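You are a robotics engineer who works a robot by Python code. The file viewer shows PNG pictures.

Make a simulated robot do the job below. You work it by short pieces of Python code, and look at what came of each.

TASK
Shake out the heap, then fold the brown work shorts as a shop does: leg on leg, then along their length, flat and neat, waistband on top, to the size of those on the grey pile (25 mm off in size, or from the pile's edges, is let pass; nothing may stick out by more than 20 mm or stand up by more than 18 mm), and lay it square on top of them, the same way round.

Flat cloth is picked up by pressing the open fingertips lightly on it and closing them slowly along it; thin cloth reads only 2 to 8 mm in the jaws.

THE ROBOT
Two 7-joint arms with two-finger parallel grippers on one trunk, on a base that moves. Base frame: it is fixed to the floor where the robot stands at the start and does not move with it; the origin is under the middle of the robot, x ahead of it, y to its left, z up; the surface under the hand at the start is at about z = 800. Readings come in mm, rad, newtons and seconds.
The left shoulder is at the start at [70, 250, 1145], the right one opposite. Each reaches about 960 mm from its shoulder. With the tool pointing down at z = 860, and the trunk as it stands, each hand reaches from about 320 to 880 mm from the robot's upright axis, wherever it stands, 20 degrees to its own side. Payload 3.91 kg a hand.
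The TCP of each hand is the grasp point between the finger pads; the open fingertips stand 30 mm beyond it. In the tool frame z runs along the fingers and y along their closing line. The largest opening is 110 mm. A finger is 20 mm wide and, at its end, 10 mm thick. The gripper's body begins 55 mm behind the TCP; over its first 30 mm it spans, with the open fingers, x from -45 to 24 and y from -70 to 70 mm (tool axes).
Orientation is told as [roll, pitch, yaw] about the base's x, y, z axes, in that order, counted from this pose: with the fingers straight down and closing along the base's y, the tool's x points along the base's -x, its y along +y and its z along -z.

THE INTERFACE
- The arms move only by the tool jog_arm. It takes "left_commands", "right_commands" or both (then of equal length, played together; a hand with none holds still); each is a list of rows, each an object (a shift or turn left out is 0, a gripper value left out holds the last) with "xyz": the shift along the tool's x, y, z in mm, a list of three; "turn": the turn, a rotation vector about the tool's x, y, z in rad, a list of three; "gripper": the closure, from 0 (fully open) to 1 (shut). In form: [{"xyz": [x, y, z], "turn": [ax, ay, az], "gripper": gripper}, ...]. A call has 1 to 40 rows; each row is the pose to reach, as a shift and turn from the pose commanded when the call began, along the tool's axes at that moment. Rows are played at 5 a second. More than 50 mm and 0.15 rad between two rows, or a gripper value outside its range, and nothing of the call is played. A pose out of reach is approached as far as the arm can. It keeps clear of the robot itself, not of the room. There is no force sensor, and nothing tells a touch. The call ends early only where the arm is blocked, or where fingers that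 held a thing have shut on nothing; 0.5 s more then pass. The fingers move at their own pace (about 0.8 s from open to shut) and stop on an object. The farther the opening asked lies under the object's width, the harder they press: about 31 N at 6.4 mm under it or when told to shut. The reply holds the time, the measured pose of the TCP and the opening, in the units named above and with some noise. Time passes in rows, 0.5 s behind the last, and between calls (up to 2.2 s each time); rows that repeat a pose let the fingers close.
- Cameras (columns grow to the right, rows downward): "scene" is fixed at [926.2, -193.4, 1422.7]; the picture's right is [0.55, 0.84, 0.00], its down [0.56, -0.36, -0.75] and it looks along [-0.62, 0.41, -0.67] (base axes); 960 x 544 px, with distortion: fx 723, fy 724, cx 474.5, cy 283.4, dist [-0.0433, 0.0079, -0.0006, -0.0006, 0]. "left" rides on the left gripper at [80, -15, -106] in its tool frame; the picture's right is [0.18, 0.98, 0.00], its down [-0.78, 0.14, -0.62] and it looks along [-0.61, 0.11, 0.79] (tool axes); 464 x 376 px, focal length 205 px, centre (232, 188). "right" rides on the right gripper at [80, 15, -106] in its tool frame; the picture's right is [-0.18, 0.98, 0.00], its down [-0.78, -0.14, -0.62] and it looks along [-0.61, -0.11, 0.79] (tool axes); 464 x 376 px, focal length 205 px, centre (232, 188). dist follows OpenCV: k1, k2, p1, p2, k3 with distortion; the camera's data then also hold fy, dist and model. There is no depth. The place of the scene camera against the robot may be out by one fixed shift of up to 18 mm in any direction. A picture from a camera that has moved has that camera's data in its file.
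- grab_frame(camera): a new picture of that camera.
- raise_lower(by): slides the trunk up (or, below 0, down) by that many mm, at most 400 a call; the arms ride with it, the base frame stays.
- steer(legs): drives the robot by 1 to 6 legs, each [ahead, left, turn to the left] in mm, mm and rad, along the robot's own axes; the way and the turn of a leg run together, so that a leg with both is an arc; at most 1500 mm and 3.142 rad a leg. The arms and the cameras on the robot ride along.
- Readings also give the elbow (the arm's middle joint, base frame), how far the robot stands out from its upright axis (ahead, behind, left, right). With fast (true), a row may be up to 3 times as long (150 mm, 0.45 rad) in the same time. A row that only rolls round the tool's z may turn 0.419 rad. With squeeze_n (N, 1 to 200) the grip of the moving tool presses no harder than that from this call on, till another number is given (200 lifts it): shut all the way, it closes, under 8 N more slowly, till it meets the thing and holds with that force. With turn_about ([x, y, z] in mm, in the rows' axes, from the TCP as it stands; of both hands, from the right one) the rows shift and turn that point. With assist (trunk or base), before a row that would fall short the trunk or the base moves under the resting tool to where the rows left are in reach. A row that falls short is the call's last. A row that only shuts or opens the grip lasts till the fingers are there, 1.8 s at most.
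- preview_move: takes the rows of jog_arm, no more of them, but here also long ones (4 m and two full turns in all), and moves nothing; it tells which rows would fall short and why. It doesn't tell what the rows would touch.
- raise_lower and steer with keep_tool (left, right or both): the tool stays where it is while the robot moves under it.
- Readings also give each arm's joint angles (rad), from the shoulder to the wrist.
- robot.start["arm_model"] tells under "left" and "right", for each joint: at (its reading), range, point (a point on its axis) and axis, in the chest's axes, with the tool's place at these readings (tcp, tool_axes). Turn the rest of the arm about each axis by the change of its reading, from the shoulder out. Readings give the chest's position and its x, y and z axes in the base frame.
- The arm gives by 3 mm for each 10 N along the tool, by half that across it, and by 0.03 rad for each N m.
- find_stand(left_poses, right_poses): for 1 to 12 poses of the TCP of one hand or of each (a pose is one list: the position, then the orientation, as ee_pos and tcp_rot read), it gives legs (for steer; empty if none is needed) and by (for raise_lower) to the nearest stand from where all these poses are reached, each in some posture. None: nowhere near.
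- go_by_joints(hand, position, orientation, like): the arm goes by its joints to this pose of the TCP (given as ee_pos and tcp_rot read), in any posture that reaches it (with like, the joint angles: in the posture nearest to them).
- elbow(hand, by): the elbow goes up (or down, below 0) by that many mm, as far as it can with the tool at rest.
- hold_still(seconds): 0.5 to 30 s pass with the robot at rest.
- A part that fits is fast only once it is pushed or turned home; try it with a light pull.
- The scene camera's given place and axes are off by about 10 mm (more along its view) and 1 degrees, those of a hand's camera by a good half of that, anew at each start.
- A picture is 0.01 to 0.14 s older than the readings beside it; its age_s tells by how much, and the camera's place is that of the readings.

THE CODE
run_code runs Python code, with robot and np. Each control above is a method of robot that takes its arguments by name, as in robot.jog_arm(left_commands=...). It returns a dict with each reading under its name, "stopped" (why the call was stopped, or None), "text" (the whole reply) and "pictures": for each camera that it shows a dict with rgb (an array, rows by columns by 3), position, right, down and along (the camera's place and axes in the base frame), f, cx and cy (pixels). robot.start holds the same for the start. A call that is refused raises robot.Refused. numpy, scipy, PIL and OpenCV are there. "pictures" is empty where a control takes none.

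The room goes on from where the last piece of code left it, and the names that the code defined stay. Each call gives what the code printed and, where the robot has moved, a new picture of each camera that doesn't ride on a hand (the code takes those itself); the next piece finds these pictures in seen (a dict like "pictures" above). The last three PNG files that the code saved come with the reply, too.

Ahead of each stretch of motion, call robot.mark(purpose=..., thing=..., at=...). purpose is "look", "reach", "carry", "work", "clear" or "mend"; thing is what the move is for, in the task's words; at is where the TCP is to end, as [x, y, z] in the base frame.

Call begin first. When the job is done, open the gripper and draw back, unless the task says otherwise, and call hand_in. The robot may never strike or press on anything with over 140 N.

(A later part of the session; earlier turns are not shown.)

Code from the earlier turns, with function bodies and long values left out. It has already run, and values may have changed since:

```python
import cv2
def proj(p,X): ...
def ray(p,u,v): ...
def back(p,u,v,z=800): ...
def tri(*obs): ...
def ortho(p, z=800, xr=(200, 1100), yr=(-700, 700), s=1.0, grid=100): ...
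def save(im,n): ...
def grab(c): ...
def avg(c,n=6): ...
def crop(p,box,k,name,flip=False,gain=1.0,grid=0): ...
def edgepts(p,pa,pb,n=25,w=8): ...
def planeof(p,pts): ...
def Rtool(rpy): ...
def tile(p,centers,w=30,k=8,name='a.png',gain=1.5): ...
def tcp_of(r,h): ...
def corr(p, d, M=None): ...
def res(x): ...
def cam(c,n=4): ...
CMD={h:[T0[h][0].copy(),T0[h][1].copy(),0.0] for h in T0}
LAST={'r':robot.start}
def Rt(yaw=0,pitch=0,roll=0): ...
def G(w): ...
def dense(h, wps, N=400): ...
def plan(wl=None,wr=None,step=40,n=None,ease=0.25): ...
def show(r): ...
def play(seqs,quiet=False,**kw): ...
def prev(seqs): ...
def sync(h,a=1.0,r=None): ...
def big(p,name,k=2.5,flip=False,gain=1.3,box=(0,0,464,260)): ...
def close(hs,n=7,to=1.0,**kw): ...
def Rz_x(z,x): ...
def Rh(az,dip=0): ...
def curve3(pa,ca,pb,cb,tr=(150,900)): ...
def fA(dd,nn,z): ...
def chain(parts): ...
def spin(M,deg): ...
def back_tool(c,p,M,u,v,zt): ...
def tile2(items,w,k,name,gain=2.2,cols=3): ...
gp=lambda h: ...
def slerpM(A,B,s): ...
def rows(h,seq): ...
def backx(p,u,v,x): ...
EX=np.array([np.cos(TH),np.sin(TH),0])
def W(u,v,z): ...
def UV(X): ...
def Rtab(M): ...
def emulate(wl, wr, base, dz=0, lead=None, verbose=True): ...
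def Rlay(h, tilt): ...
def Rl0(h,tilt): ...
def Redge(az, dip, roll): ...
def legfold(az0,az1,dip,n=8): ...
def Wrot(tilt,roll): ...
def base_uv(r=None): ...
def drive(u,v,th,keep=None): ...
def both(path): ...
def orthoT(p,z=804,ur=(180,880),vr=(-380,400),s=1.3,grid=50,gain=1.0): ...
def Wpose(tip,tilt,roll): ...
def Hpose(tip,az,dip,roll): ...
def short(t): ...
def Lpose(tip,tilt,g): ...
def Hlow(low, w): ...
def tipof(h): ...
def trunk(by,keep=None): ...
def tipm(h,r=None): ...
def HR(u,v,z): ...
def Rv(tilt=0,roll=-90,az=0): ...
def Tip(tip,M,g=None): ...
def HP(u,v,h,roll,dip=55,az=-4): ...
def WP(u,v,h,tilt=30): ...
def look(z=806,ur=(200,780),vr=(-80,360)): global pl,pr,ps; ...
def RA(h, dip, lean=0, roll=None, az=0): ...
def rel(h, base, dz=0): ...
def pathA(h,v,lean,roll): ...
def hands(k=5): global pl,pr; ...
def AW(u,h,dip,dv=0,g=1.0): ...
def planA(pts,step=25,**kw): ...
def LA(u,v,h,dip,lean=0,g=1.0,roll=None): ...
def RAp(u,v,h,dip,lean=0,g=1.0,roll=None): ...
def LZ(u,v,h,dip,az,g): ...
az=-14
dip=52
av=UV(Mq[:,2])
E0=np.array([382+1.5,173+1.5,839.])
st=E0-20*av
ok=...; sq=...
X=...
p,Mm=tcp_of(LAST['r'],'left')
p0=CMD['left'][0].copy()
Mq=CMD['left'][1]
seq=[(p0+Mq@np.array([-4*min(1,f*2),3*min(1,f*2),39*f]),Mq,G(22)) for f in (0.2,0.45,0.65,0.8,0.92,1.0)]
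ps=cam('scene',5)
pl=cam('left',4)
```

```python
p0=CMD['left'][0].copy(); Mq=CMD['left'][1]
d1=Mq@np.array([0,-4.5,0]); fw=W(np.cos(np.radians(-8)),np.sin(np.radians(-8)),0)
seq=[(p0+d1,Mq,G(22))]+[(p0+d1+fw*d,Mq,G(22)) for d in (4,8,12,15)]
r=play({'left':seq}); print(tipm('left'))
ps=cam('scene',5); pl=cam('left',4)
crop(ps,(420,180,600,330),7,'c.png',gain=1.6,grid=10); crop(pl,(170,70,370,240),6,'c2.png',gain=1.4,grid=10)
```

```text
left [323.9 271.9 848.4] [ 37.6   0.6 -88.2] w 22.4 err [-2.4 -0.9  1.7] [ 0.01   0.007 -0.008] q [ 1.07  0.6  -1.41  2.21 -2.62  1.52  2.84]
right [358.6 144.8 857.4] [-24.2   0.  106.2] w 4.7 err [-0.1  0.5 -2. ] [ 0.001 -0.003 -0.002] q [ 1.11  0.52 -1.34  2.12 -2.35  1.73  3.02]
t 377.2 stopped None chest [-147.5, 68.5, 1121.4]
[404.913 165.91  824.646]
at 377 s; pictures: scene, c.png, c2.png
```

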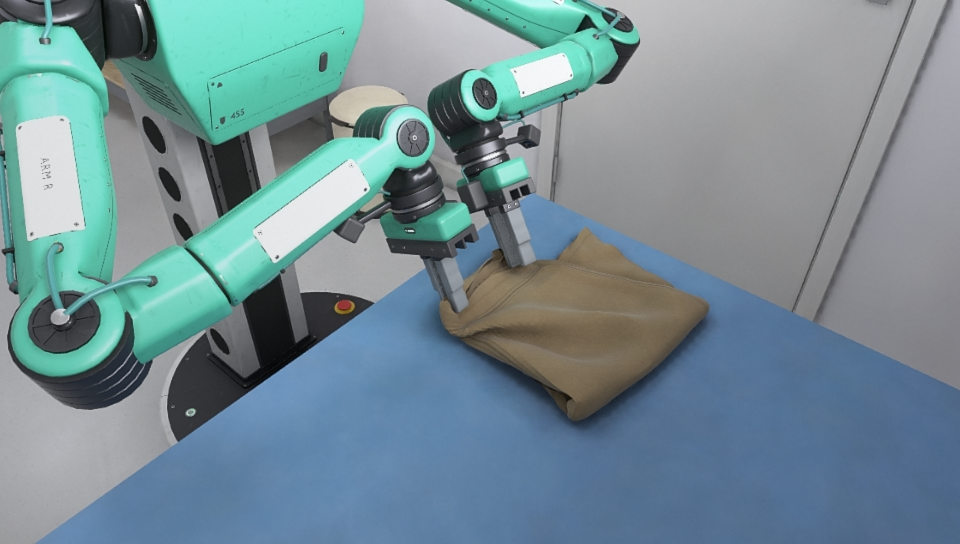

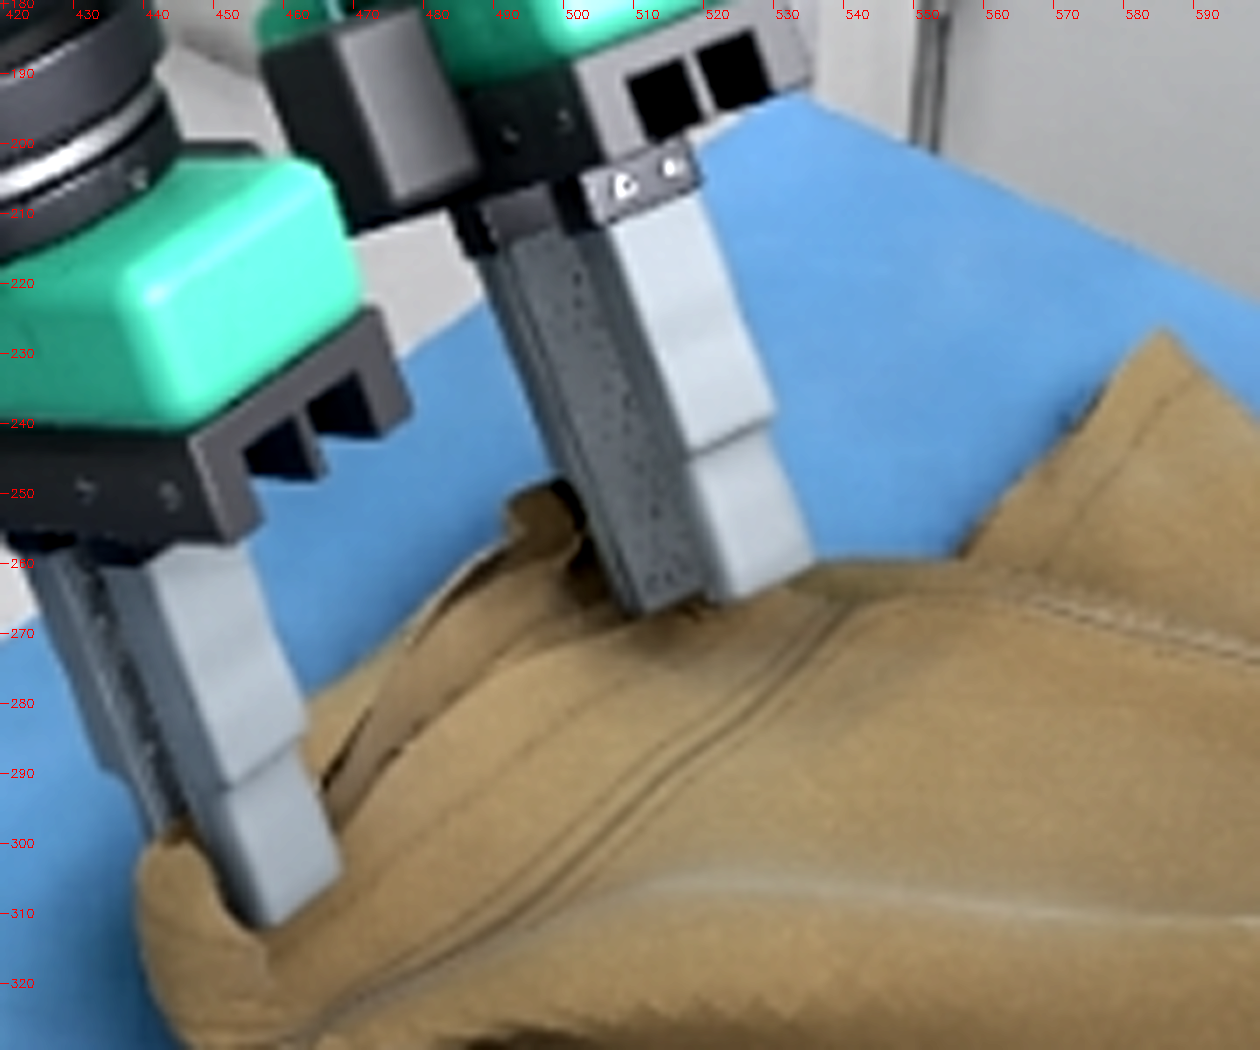

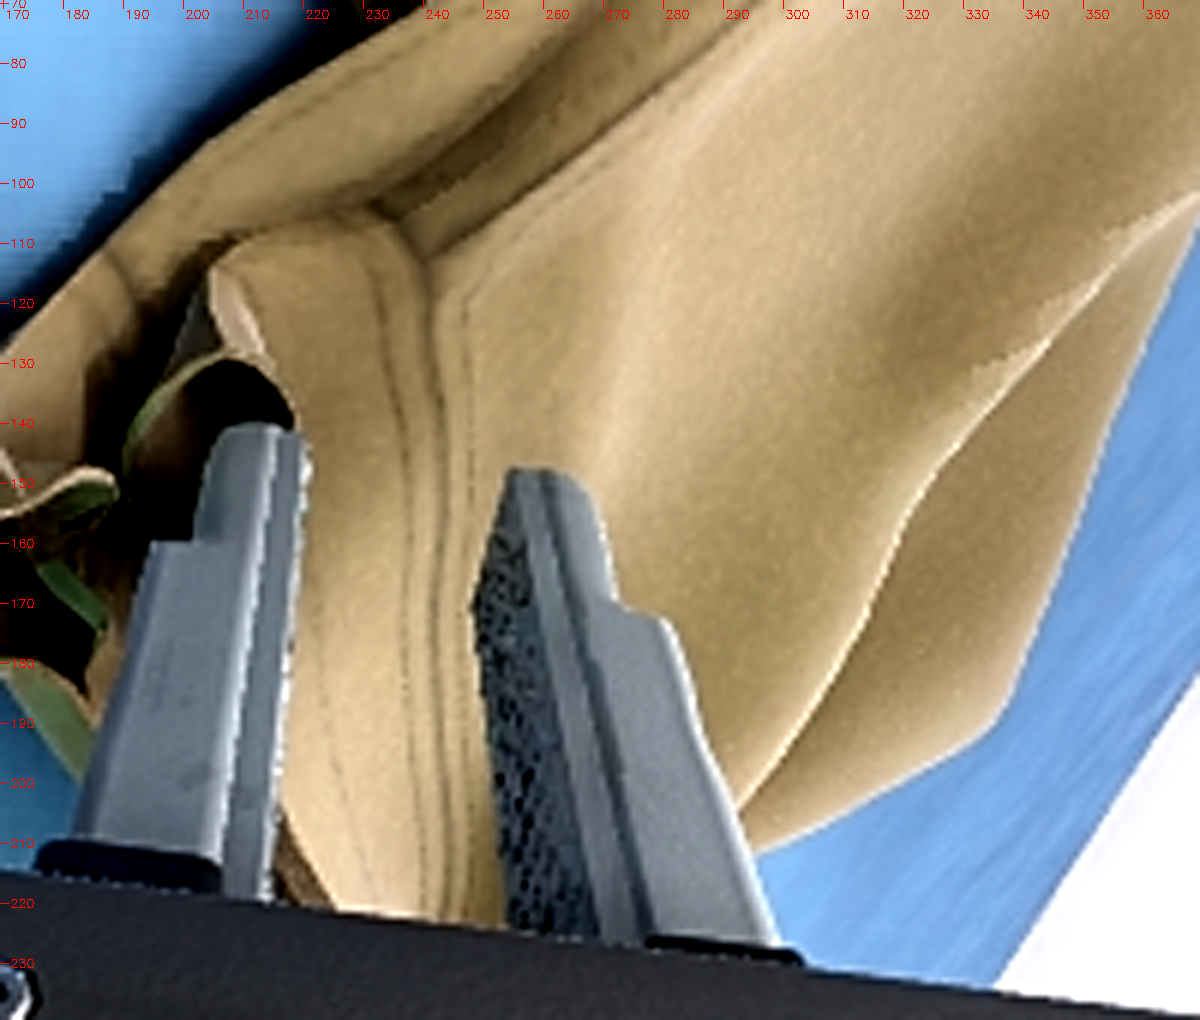

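```python
def near_pose(un,v,zn,dip,az,w,g=None):
    # pose from the inner tip edge of the near finger
    M=Redge(az,dip,-90); y=M[:,1]*np.sign(M[:,1]@EX)
    tip=W(un,v,zn)+y*w/2
    return (tip-30*M[:,2],M,G(w) if g is None else g)
s=plan(wl=[near_pose(386,168,818,66,-10,26),near_pose(383,168,812.5,84,-6,28)],step=14)
r=play(s); print(tipm('left'))
pl=cam('left',4); a=cv2.resize(pl['rgb'][70:240,150:350],None,fx=5,fy=5,interpolation=cv2.INTER_CUBIC)
ps=cam('scene',5); crop(ps,(420,180,600,330),7,'c.png',gain=1.6,grid=10); save(a,'c2.png')
```

```text
left [329.  269.6 844.6] [  5.5   0.5 -80.1] w 28.3 err [-2.2 -0.9  0.8] [ 0.007  0.01  -0.006] q [ 1.12  0.47 -1.28  1.92 -2.02  1.75  2.81]
right [358.7 144.7 857.3] [-24.2   0.  106.2] w 4.7 err [-0.   0.4 -2.1] [ 0.001 -0.003 -0.002] q [ 1.11  0.52 -1.34  2.12 -2.35  1.72  3.02]
t 381.5 stopped None chest [-147.2, 68.3, 1122.7]
[394.25  166.563 814.739]
at 382 s; pictures: scene, c.png, c2.png
```

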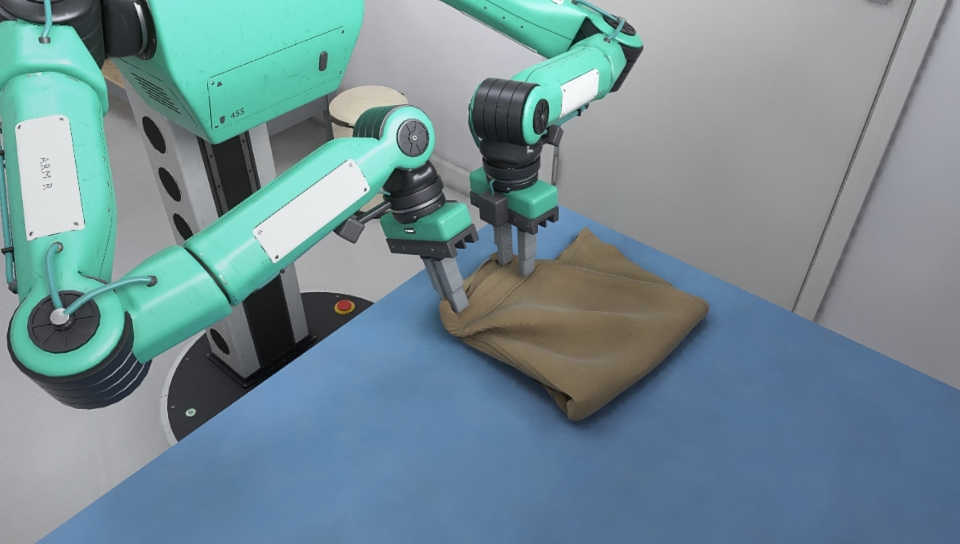

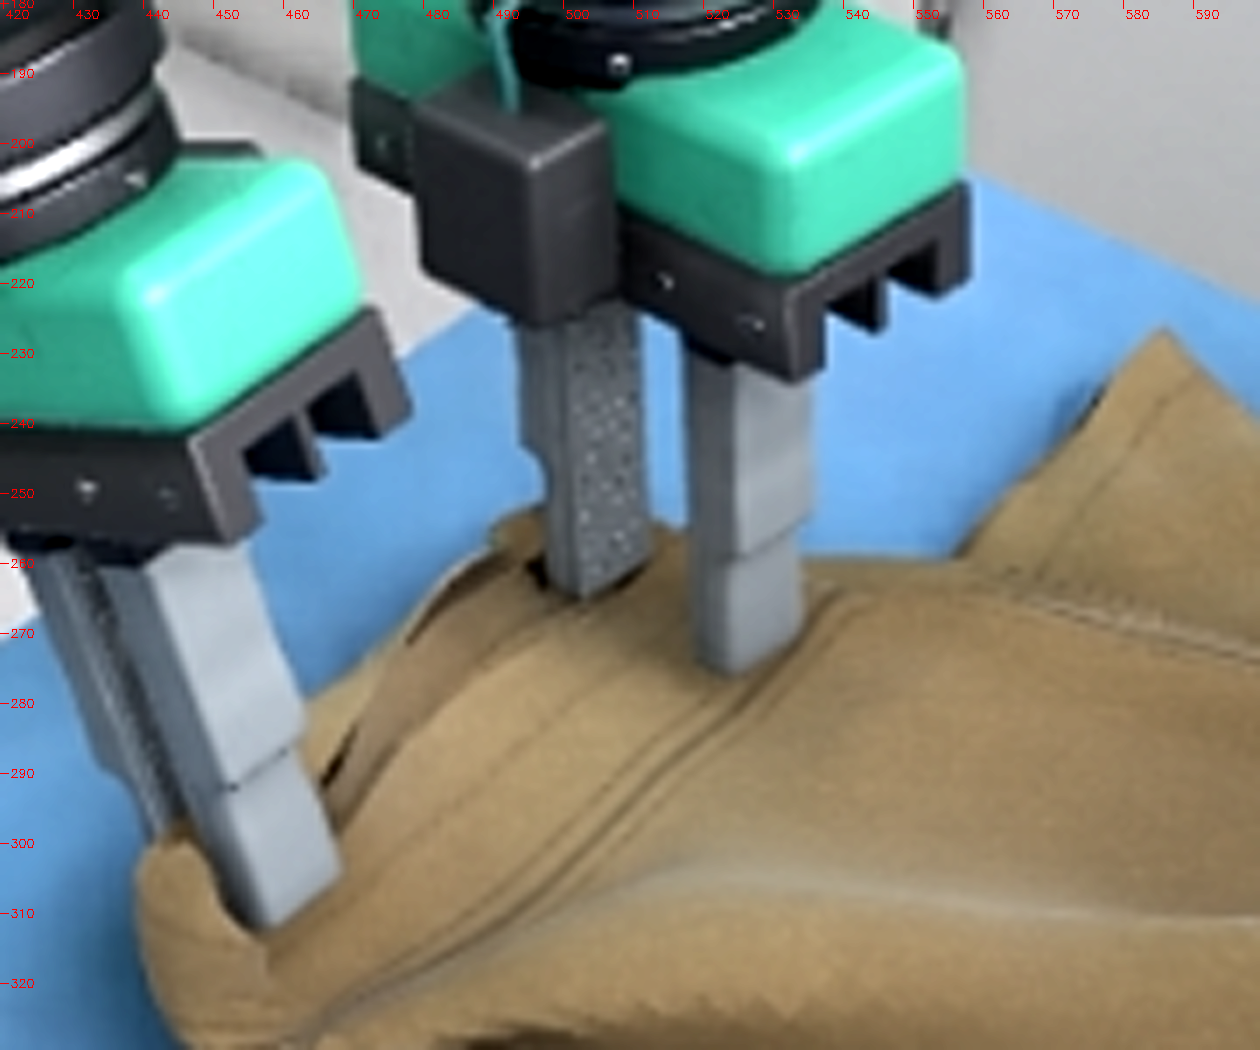

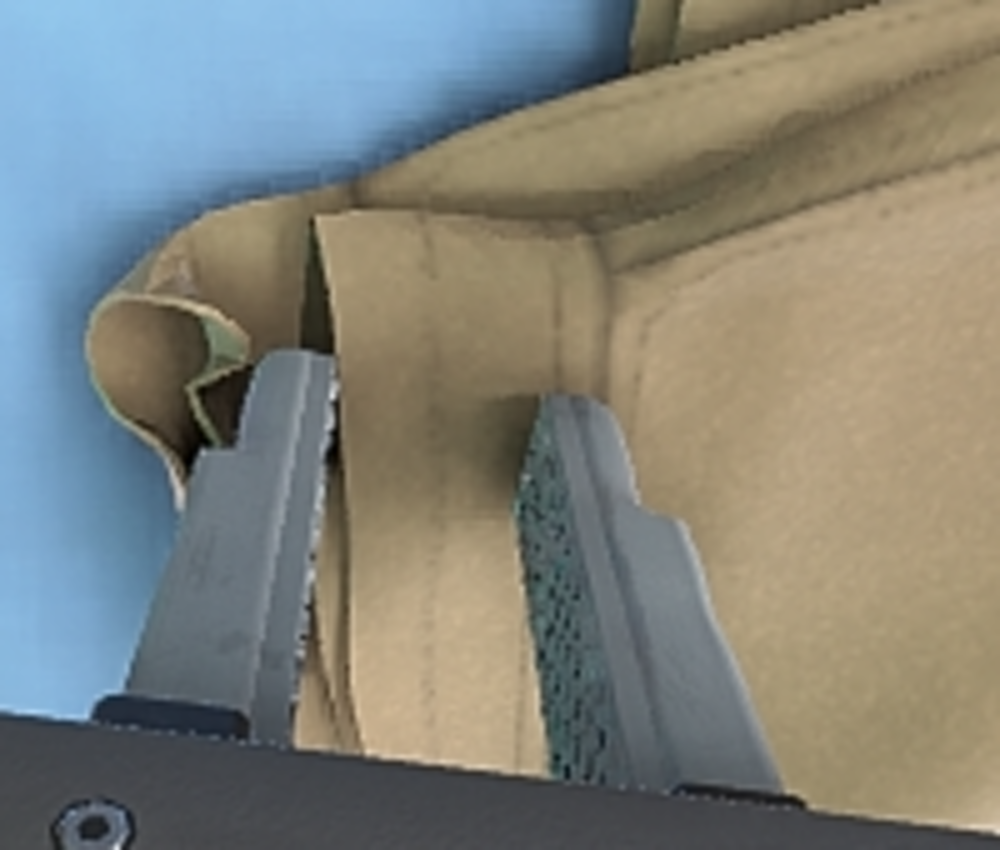

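```python
seq=[near_pose(381,168,808.5,80,-6,30),near_pose(381,168,807.5,80,-6,30)]
for w in (26,22,18,14,10,6): seq.append(near_pose(381,168,807.5+(30-w)*0.08,80,-6,w))
seq+= [near_pose(381,168,810,80,-6,4,1.0)]*2
r=play({'left':seq},squeeze_n=12); print(tipm('left'))
pl=cam('left',4); a=cv2.resize(pl['rgb'][70:240,150:350],None,fx=5,fy=5,interpolation=cv2.INTER_CUBIC)
ps=cam('scene',5); crop(ps,(420,180,600,330),7,'c.png',gain=1.6,grid=10); save(a,'c2.png')
```

```text
left [313.5 266.5 841.3] [  9.5   0.3 -80. ] w 0.0 err [-2.  -0.9  1.4] [ 0.003  0.009 -0.004] q [ 1.1   0.49 -1.3   2.01 -2.1   1.73  2.86]
right [358.7 144.7 857.3] [-24.2   0.  106.2] w 4.7 err [-0.   0.4 -2.1] [ 0.001 -0.003 -0.002] q [ 1.11  0.52 -1.34  2.12 -2.35  1.72  3.02]
t 383.8 stopped None chest [-147.2, 68.3, 1122.7]
[380.558 167.589 811.713]
at 384 s; pictures: scene, c.png, c2.png
```

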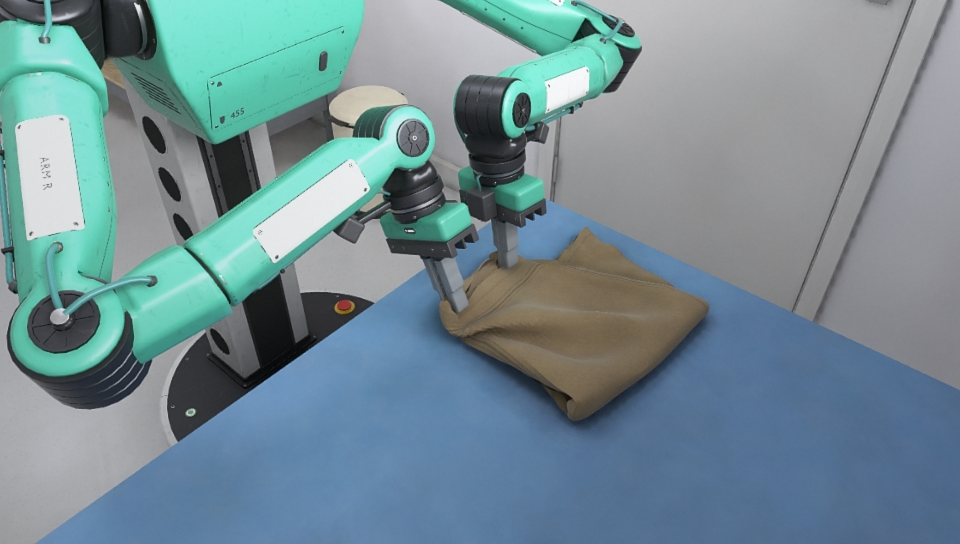

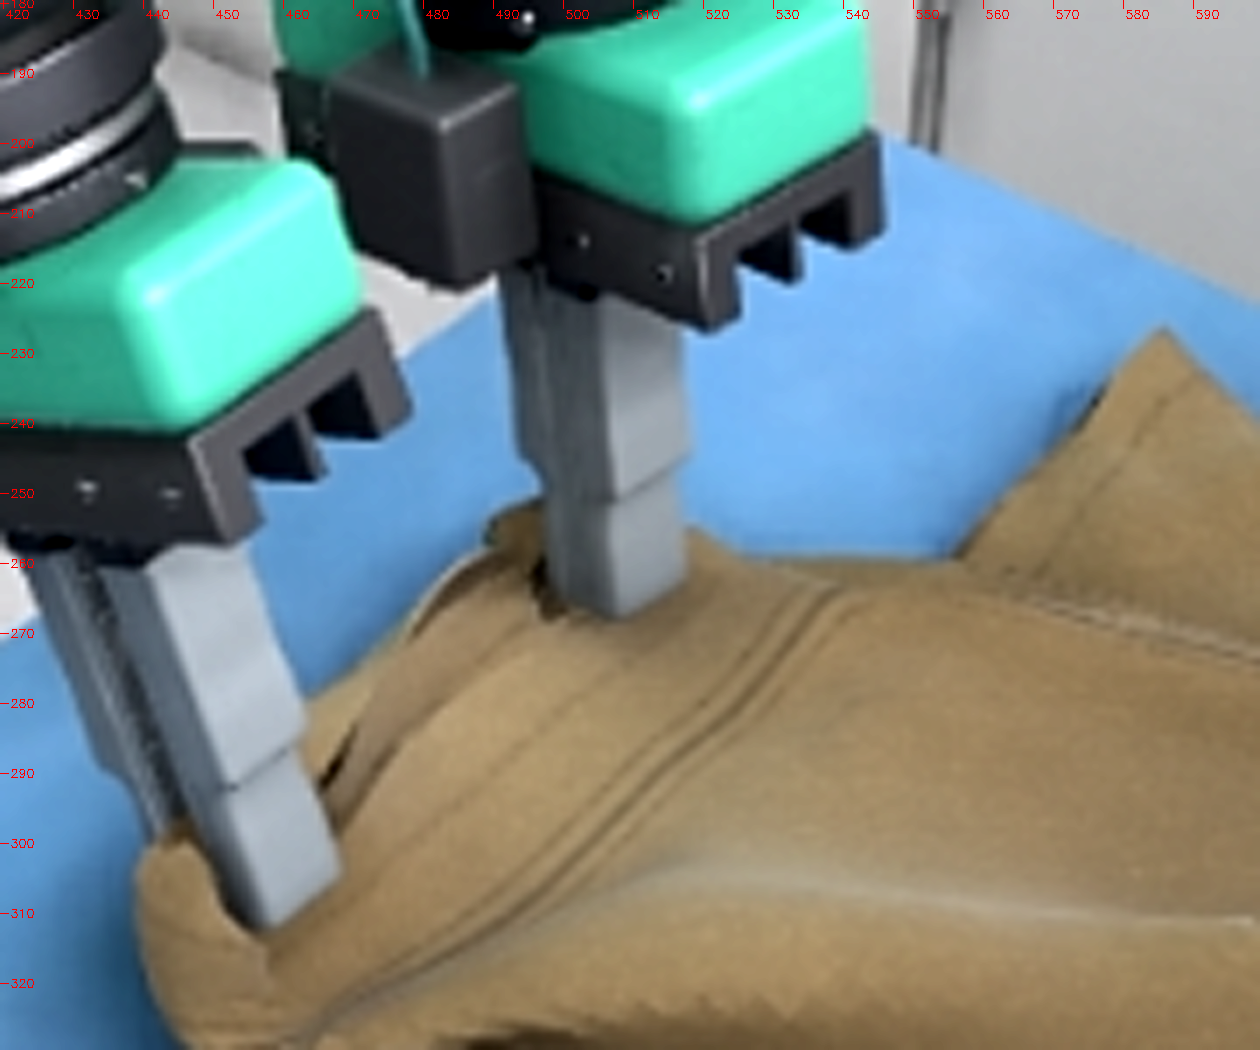

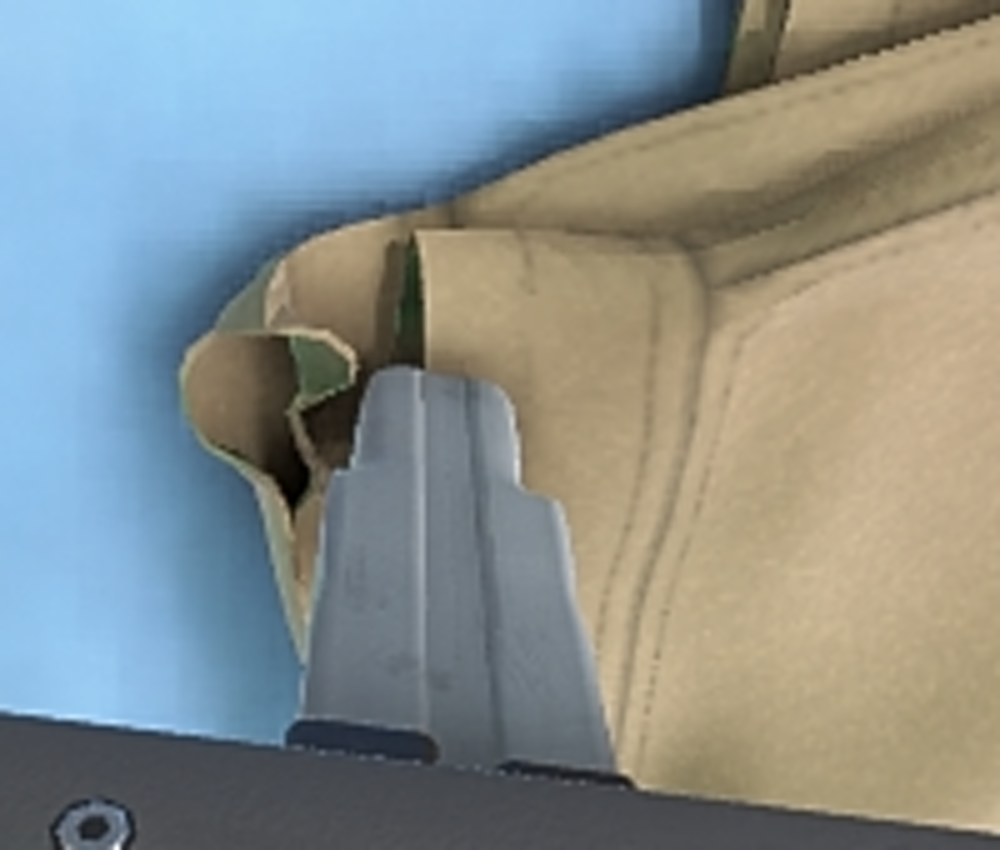

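```python
s=plan(wl=[near_pose(379,172,822,84,-5,14),near_pose(374,180,822,88,-4,36),near_pose(374,181,805.5,88,-4,36)],step=9)
r=play(s); print(tipm('left'))
def lookL():
    global pl,ps
    pl=cam('left',4); a=cv2.resize(pl['rgb'][70:240,150:350],None,fx=5,fy=5,interpolation=cv2.INTER_CUBIC)
    ps=cam('scene',5); crop(ps,(420,180,600,330),7,'c.png',gain=1.6,grid=10); save(a,'c2.png')
lookL()
```

```text
left [322.5 281.3 838.1] [  1.8   0.3 -78.2] w 35.5 err [-2.4 -0.8  2. ] [ 0.004  0.005 -0.008] q [ 1.1   0.49 -1.26  1.91 -1.98  1.76  2.81]
right [358.7 144.7 857.3] [-24.2   0.  106.2] w 4.7 err [-0.   0.4 -2.1] [ 0.001 -0.003 -0.002] q [ 1.11  0.52 -1.34  2.12 -2.35  1.72  3.02]
t 386.3 stopped None chest [-147.2, 68.3, 1122.7]
[389.34  179.745 808.115]
at 386 s; pictures: scene, c.png, c2.png
```

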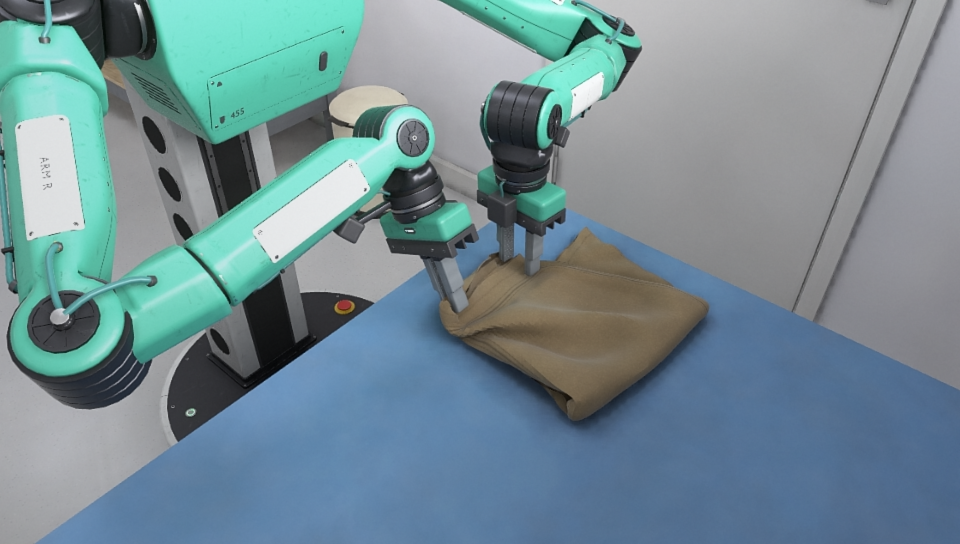

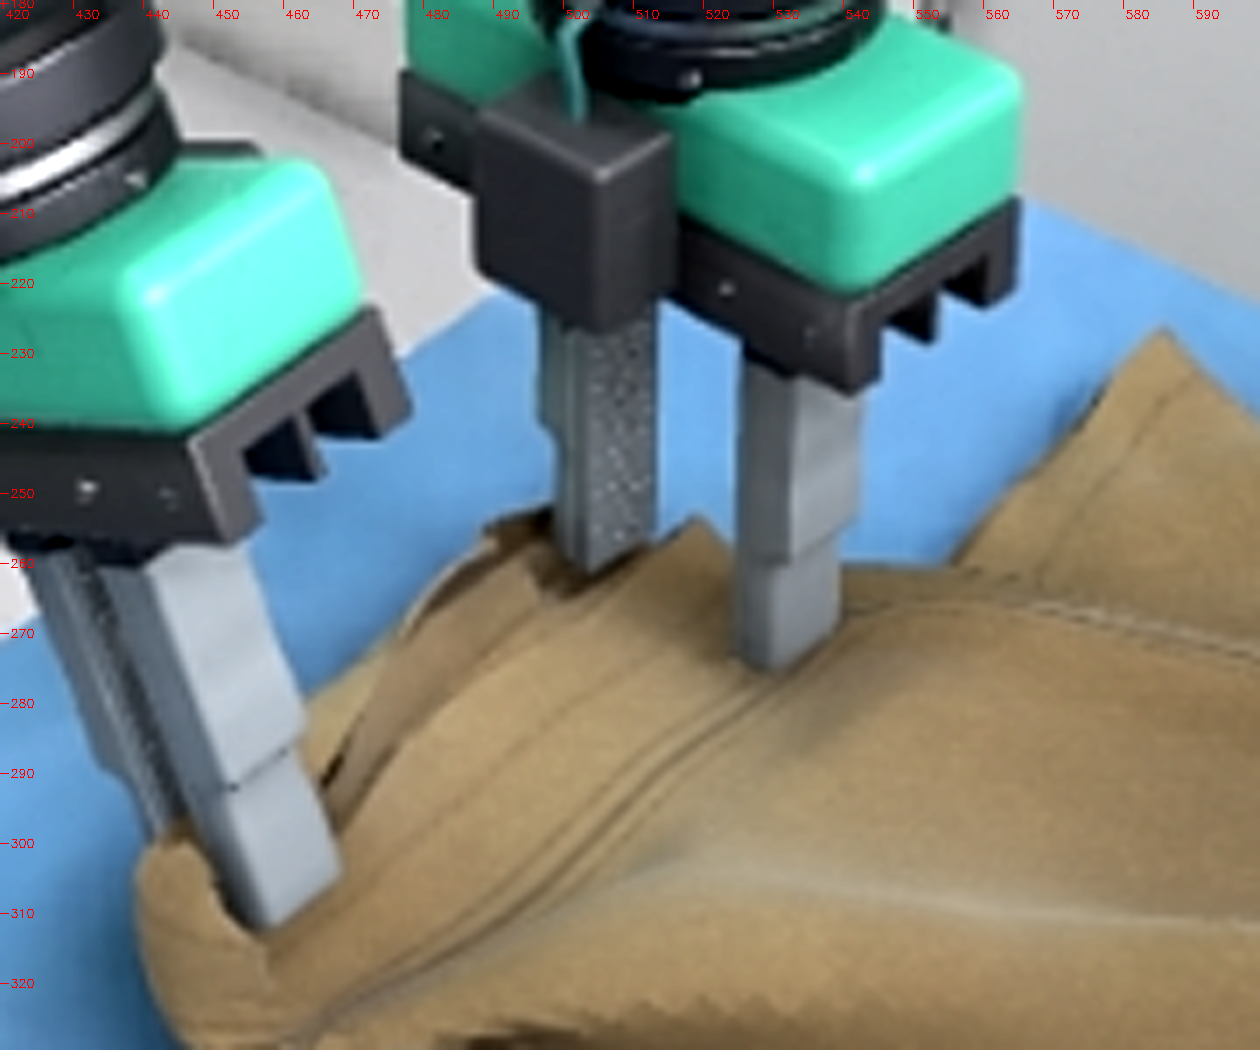

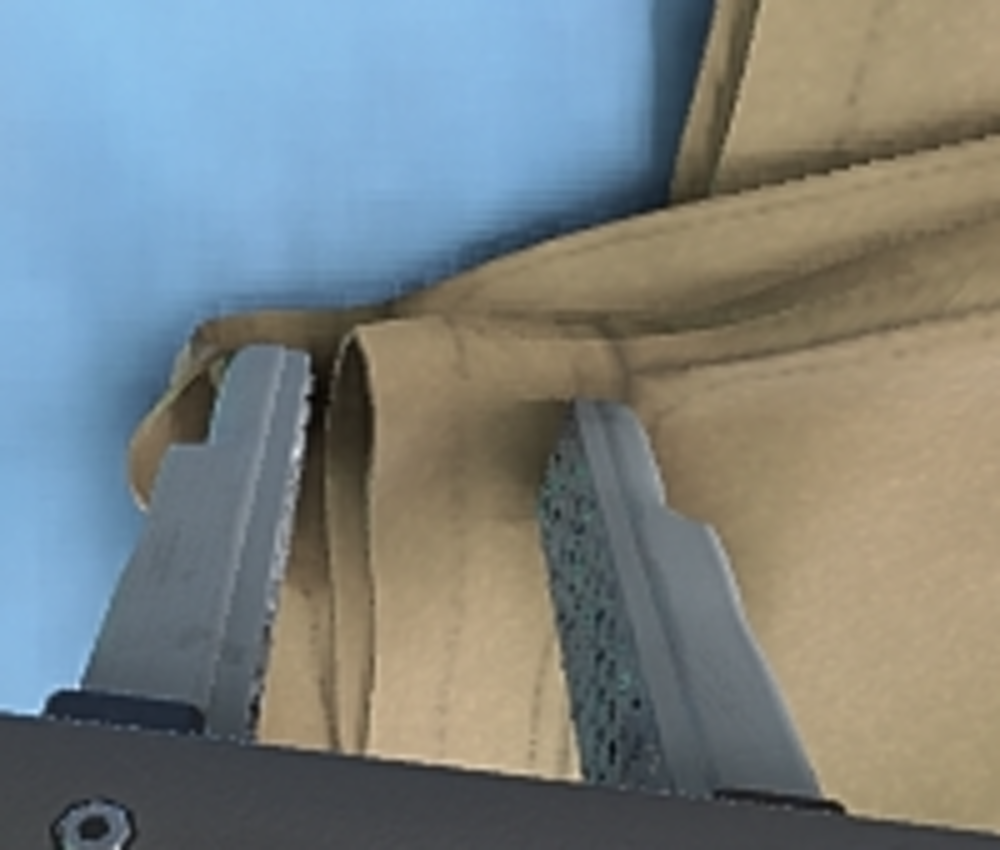

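```python
X,e=tri((ps,518.5,253),(pl,221,136)); print(UV(X).round(1),e)
def far_pose(uf,v,zf,dip,az,w,g=None):
    M=Redge(az,dip,-90); y=M[:,1]*np.sign(M[:,1]@EX)
    tip=W(uf,v,zf)-y*w/2
    return (tip-30*M[:,2],M,G(w) if g is None else g)
seq=[far_pose(410,178.5,805.3,88,-4,36)]
for w,z in ((32,805),(28,805),(24,805.3),(20,805.8),(16,806.3),(12,806.8),(8,807)): seq.append(far_pose(410,178.5,z,88,-4,w))
seq+=[far_pose(410,178.5,807,88,-4,7,1.0)]*2
r=play({'left':seq},squeeze_n=12); print(tipm('left')); lookL()
```

```text
[376.7 192.9 810.1] [array([1.3, 0.4]), array([-2.5,  1.2])]
left [336.8 283.9 839.6] [  1.5   0.2 -77.9] w 3.4 err [-2.3 -1.4  2.7] [ 0.001  0.009 -0.003] q [ 1.11  0.48 -1.26  1.86 -1.97  1.76  2.78]
right [358.6 144.8 857.3] [-24.2  -0.1 106.2] w 4.7 err [-0.1  0.5 -2.1] [ 0.003 -0.002 -0.002] q [ 1.11  0.52 -1.34  2.12 -2.35  1.72  3.01]
t 388.9 stopped None chest [-147.3, 68.2, 1122.7]
[403.641 178.19  809.61 ]
at 389 s; pictures: scene, c.png, c2.png
```

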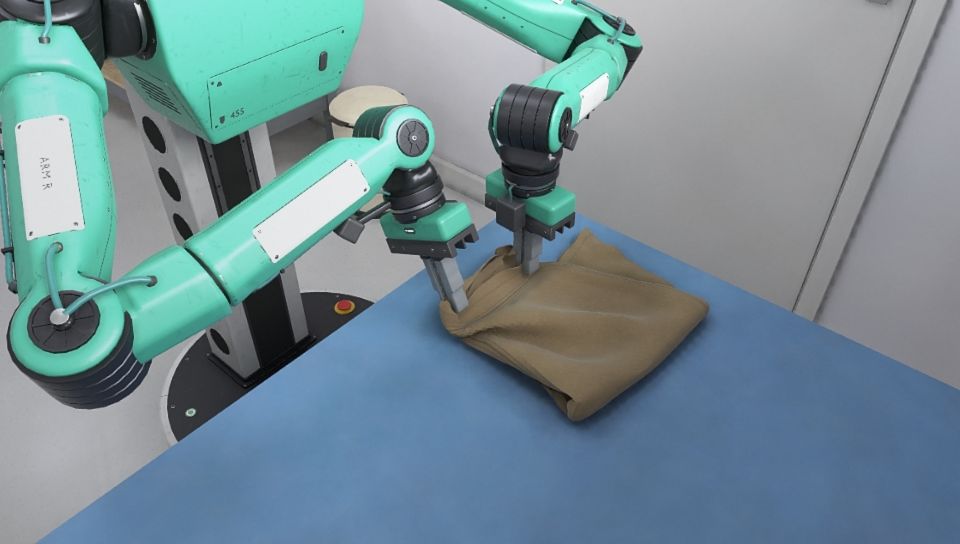

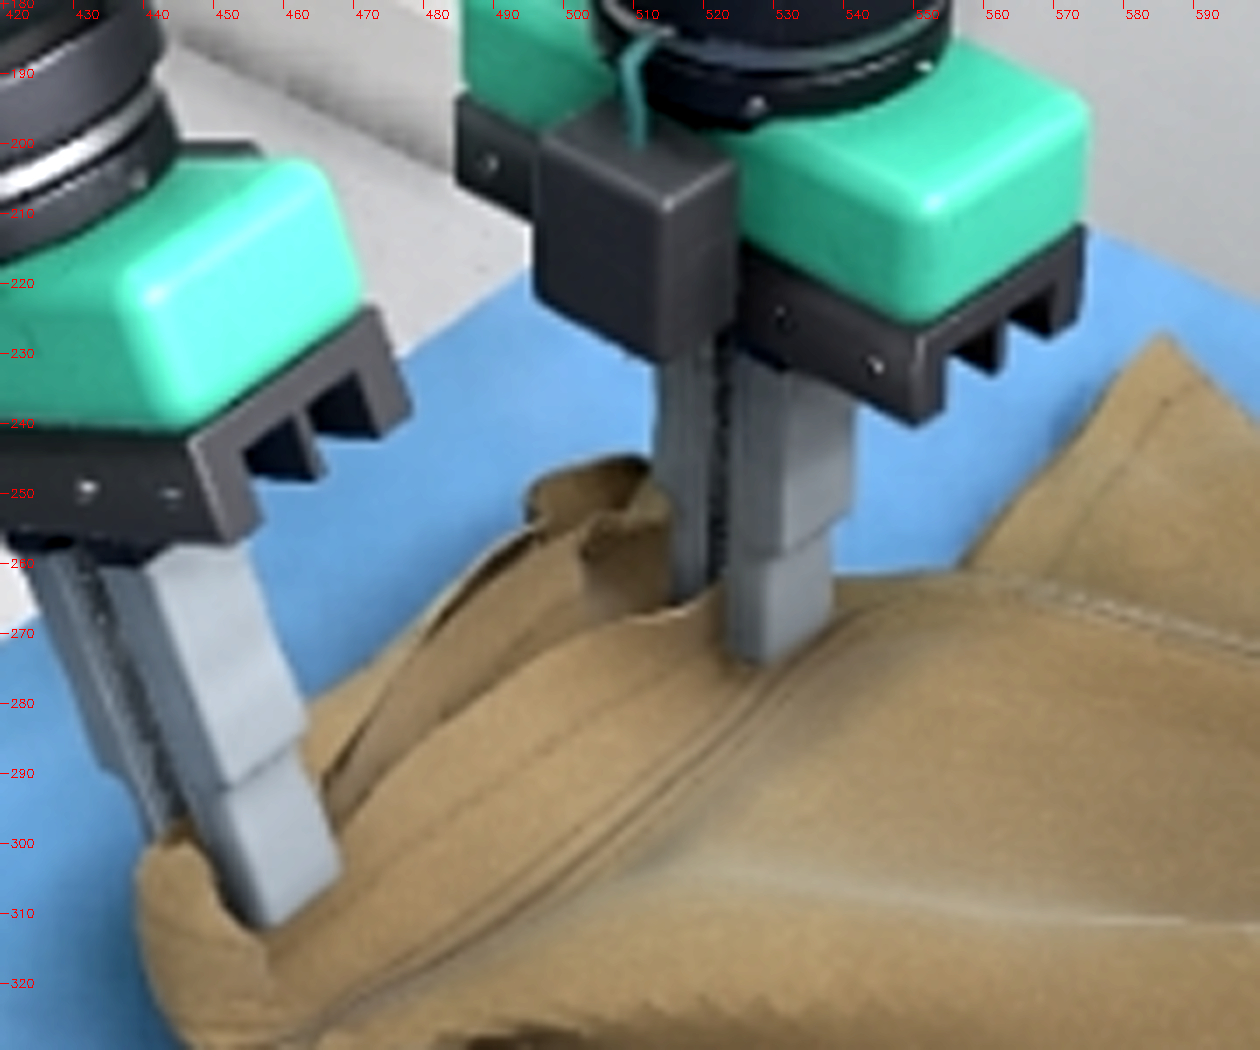

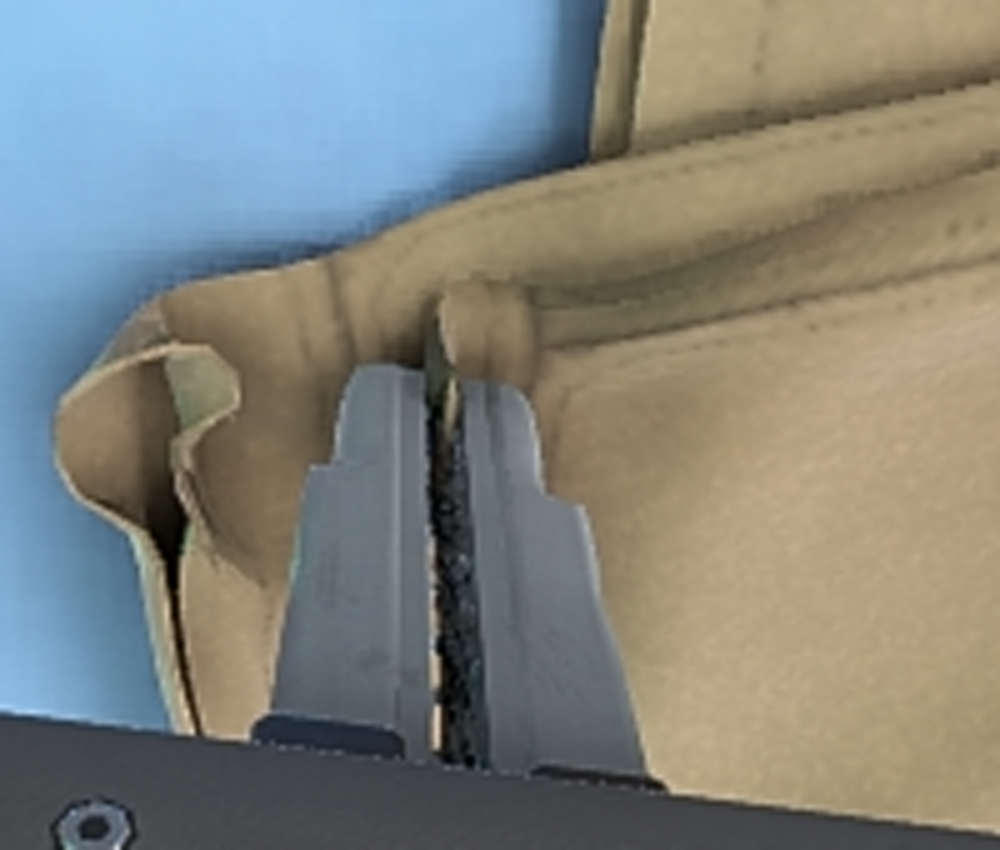

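```python
s=plan(wl=[LZ(402,179,24,84,-5,1.0),LZ(386,182,29,78,-6,1.0),LZ(372,185,26,72,-8,1.0)],step=8); prev(s)
r=play(s); print(tipm('left')); look(820,(280,700)); crop(ps,(420,190,740,445),4,'c.png',gain=1.6,grid=10)
```

```text
every row is in reach
left [294.2 278.8 855.8] [ 17.3   0.2 -81.9] w 3.2 err [-1.9 -1.7  1.3] [ 0.001  0.012 -0.003] q [ 1.09  0.56 -1.31  2.15 -2.22  1.71  2.88]
right [358.3 145.1 857.4] [-24.1  -0.1 106.3] w 4.7 err [-0.4  0.8 -2. ] [ 0.003 -0.001  0.   ] q [ 1.11  0.52 -1.34  2.12 -2.35  1.72  3.01]
t 392.5 stopped None chest [-147.3, 68.3, 1122.7]
[369.379 184.018 827.158]
at 393 s; pictures: scene, h.png, o3.png, c.png
```

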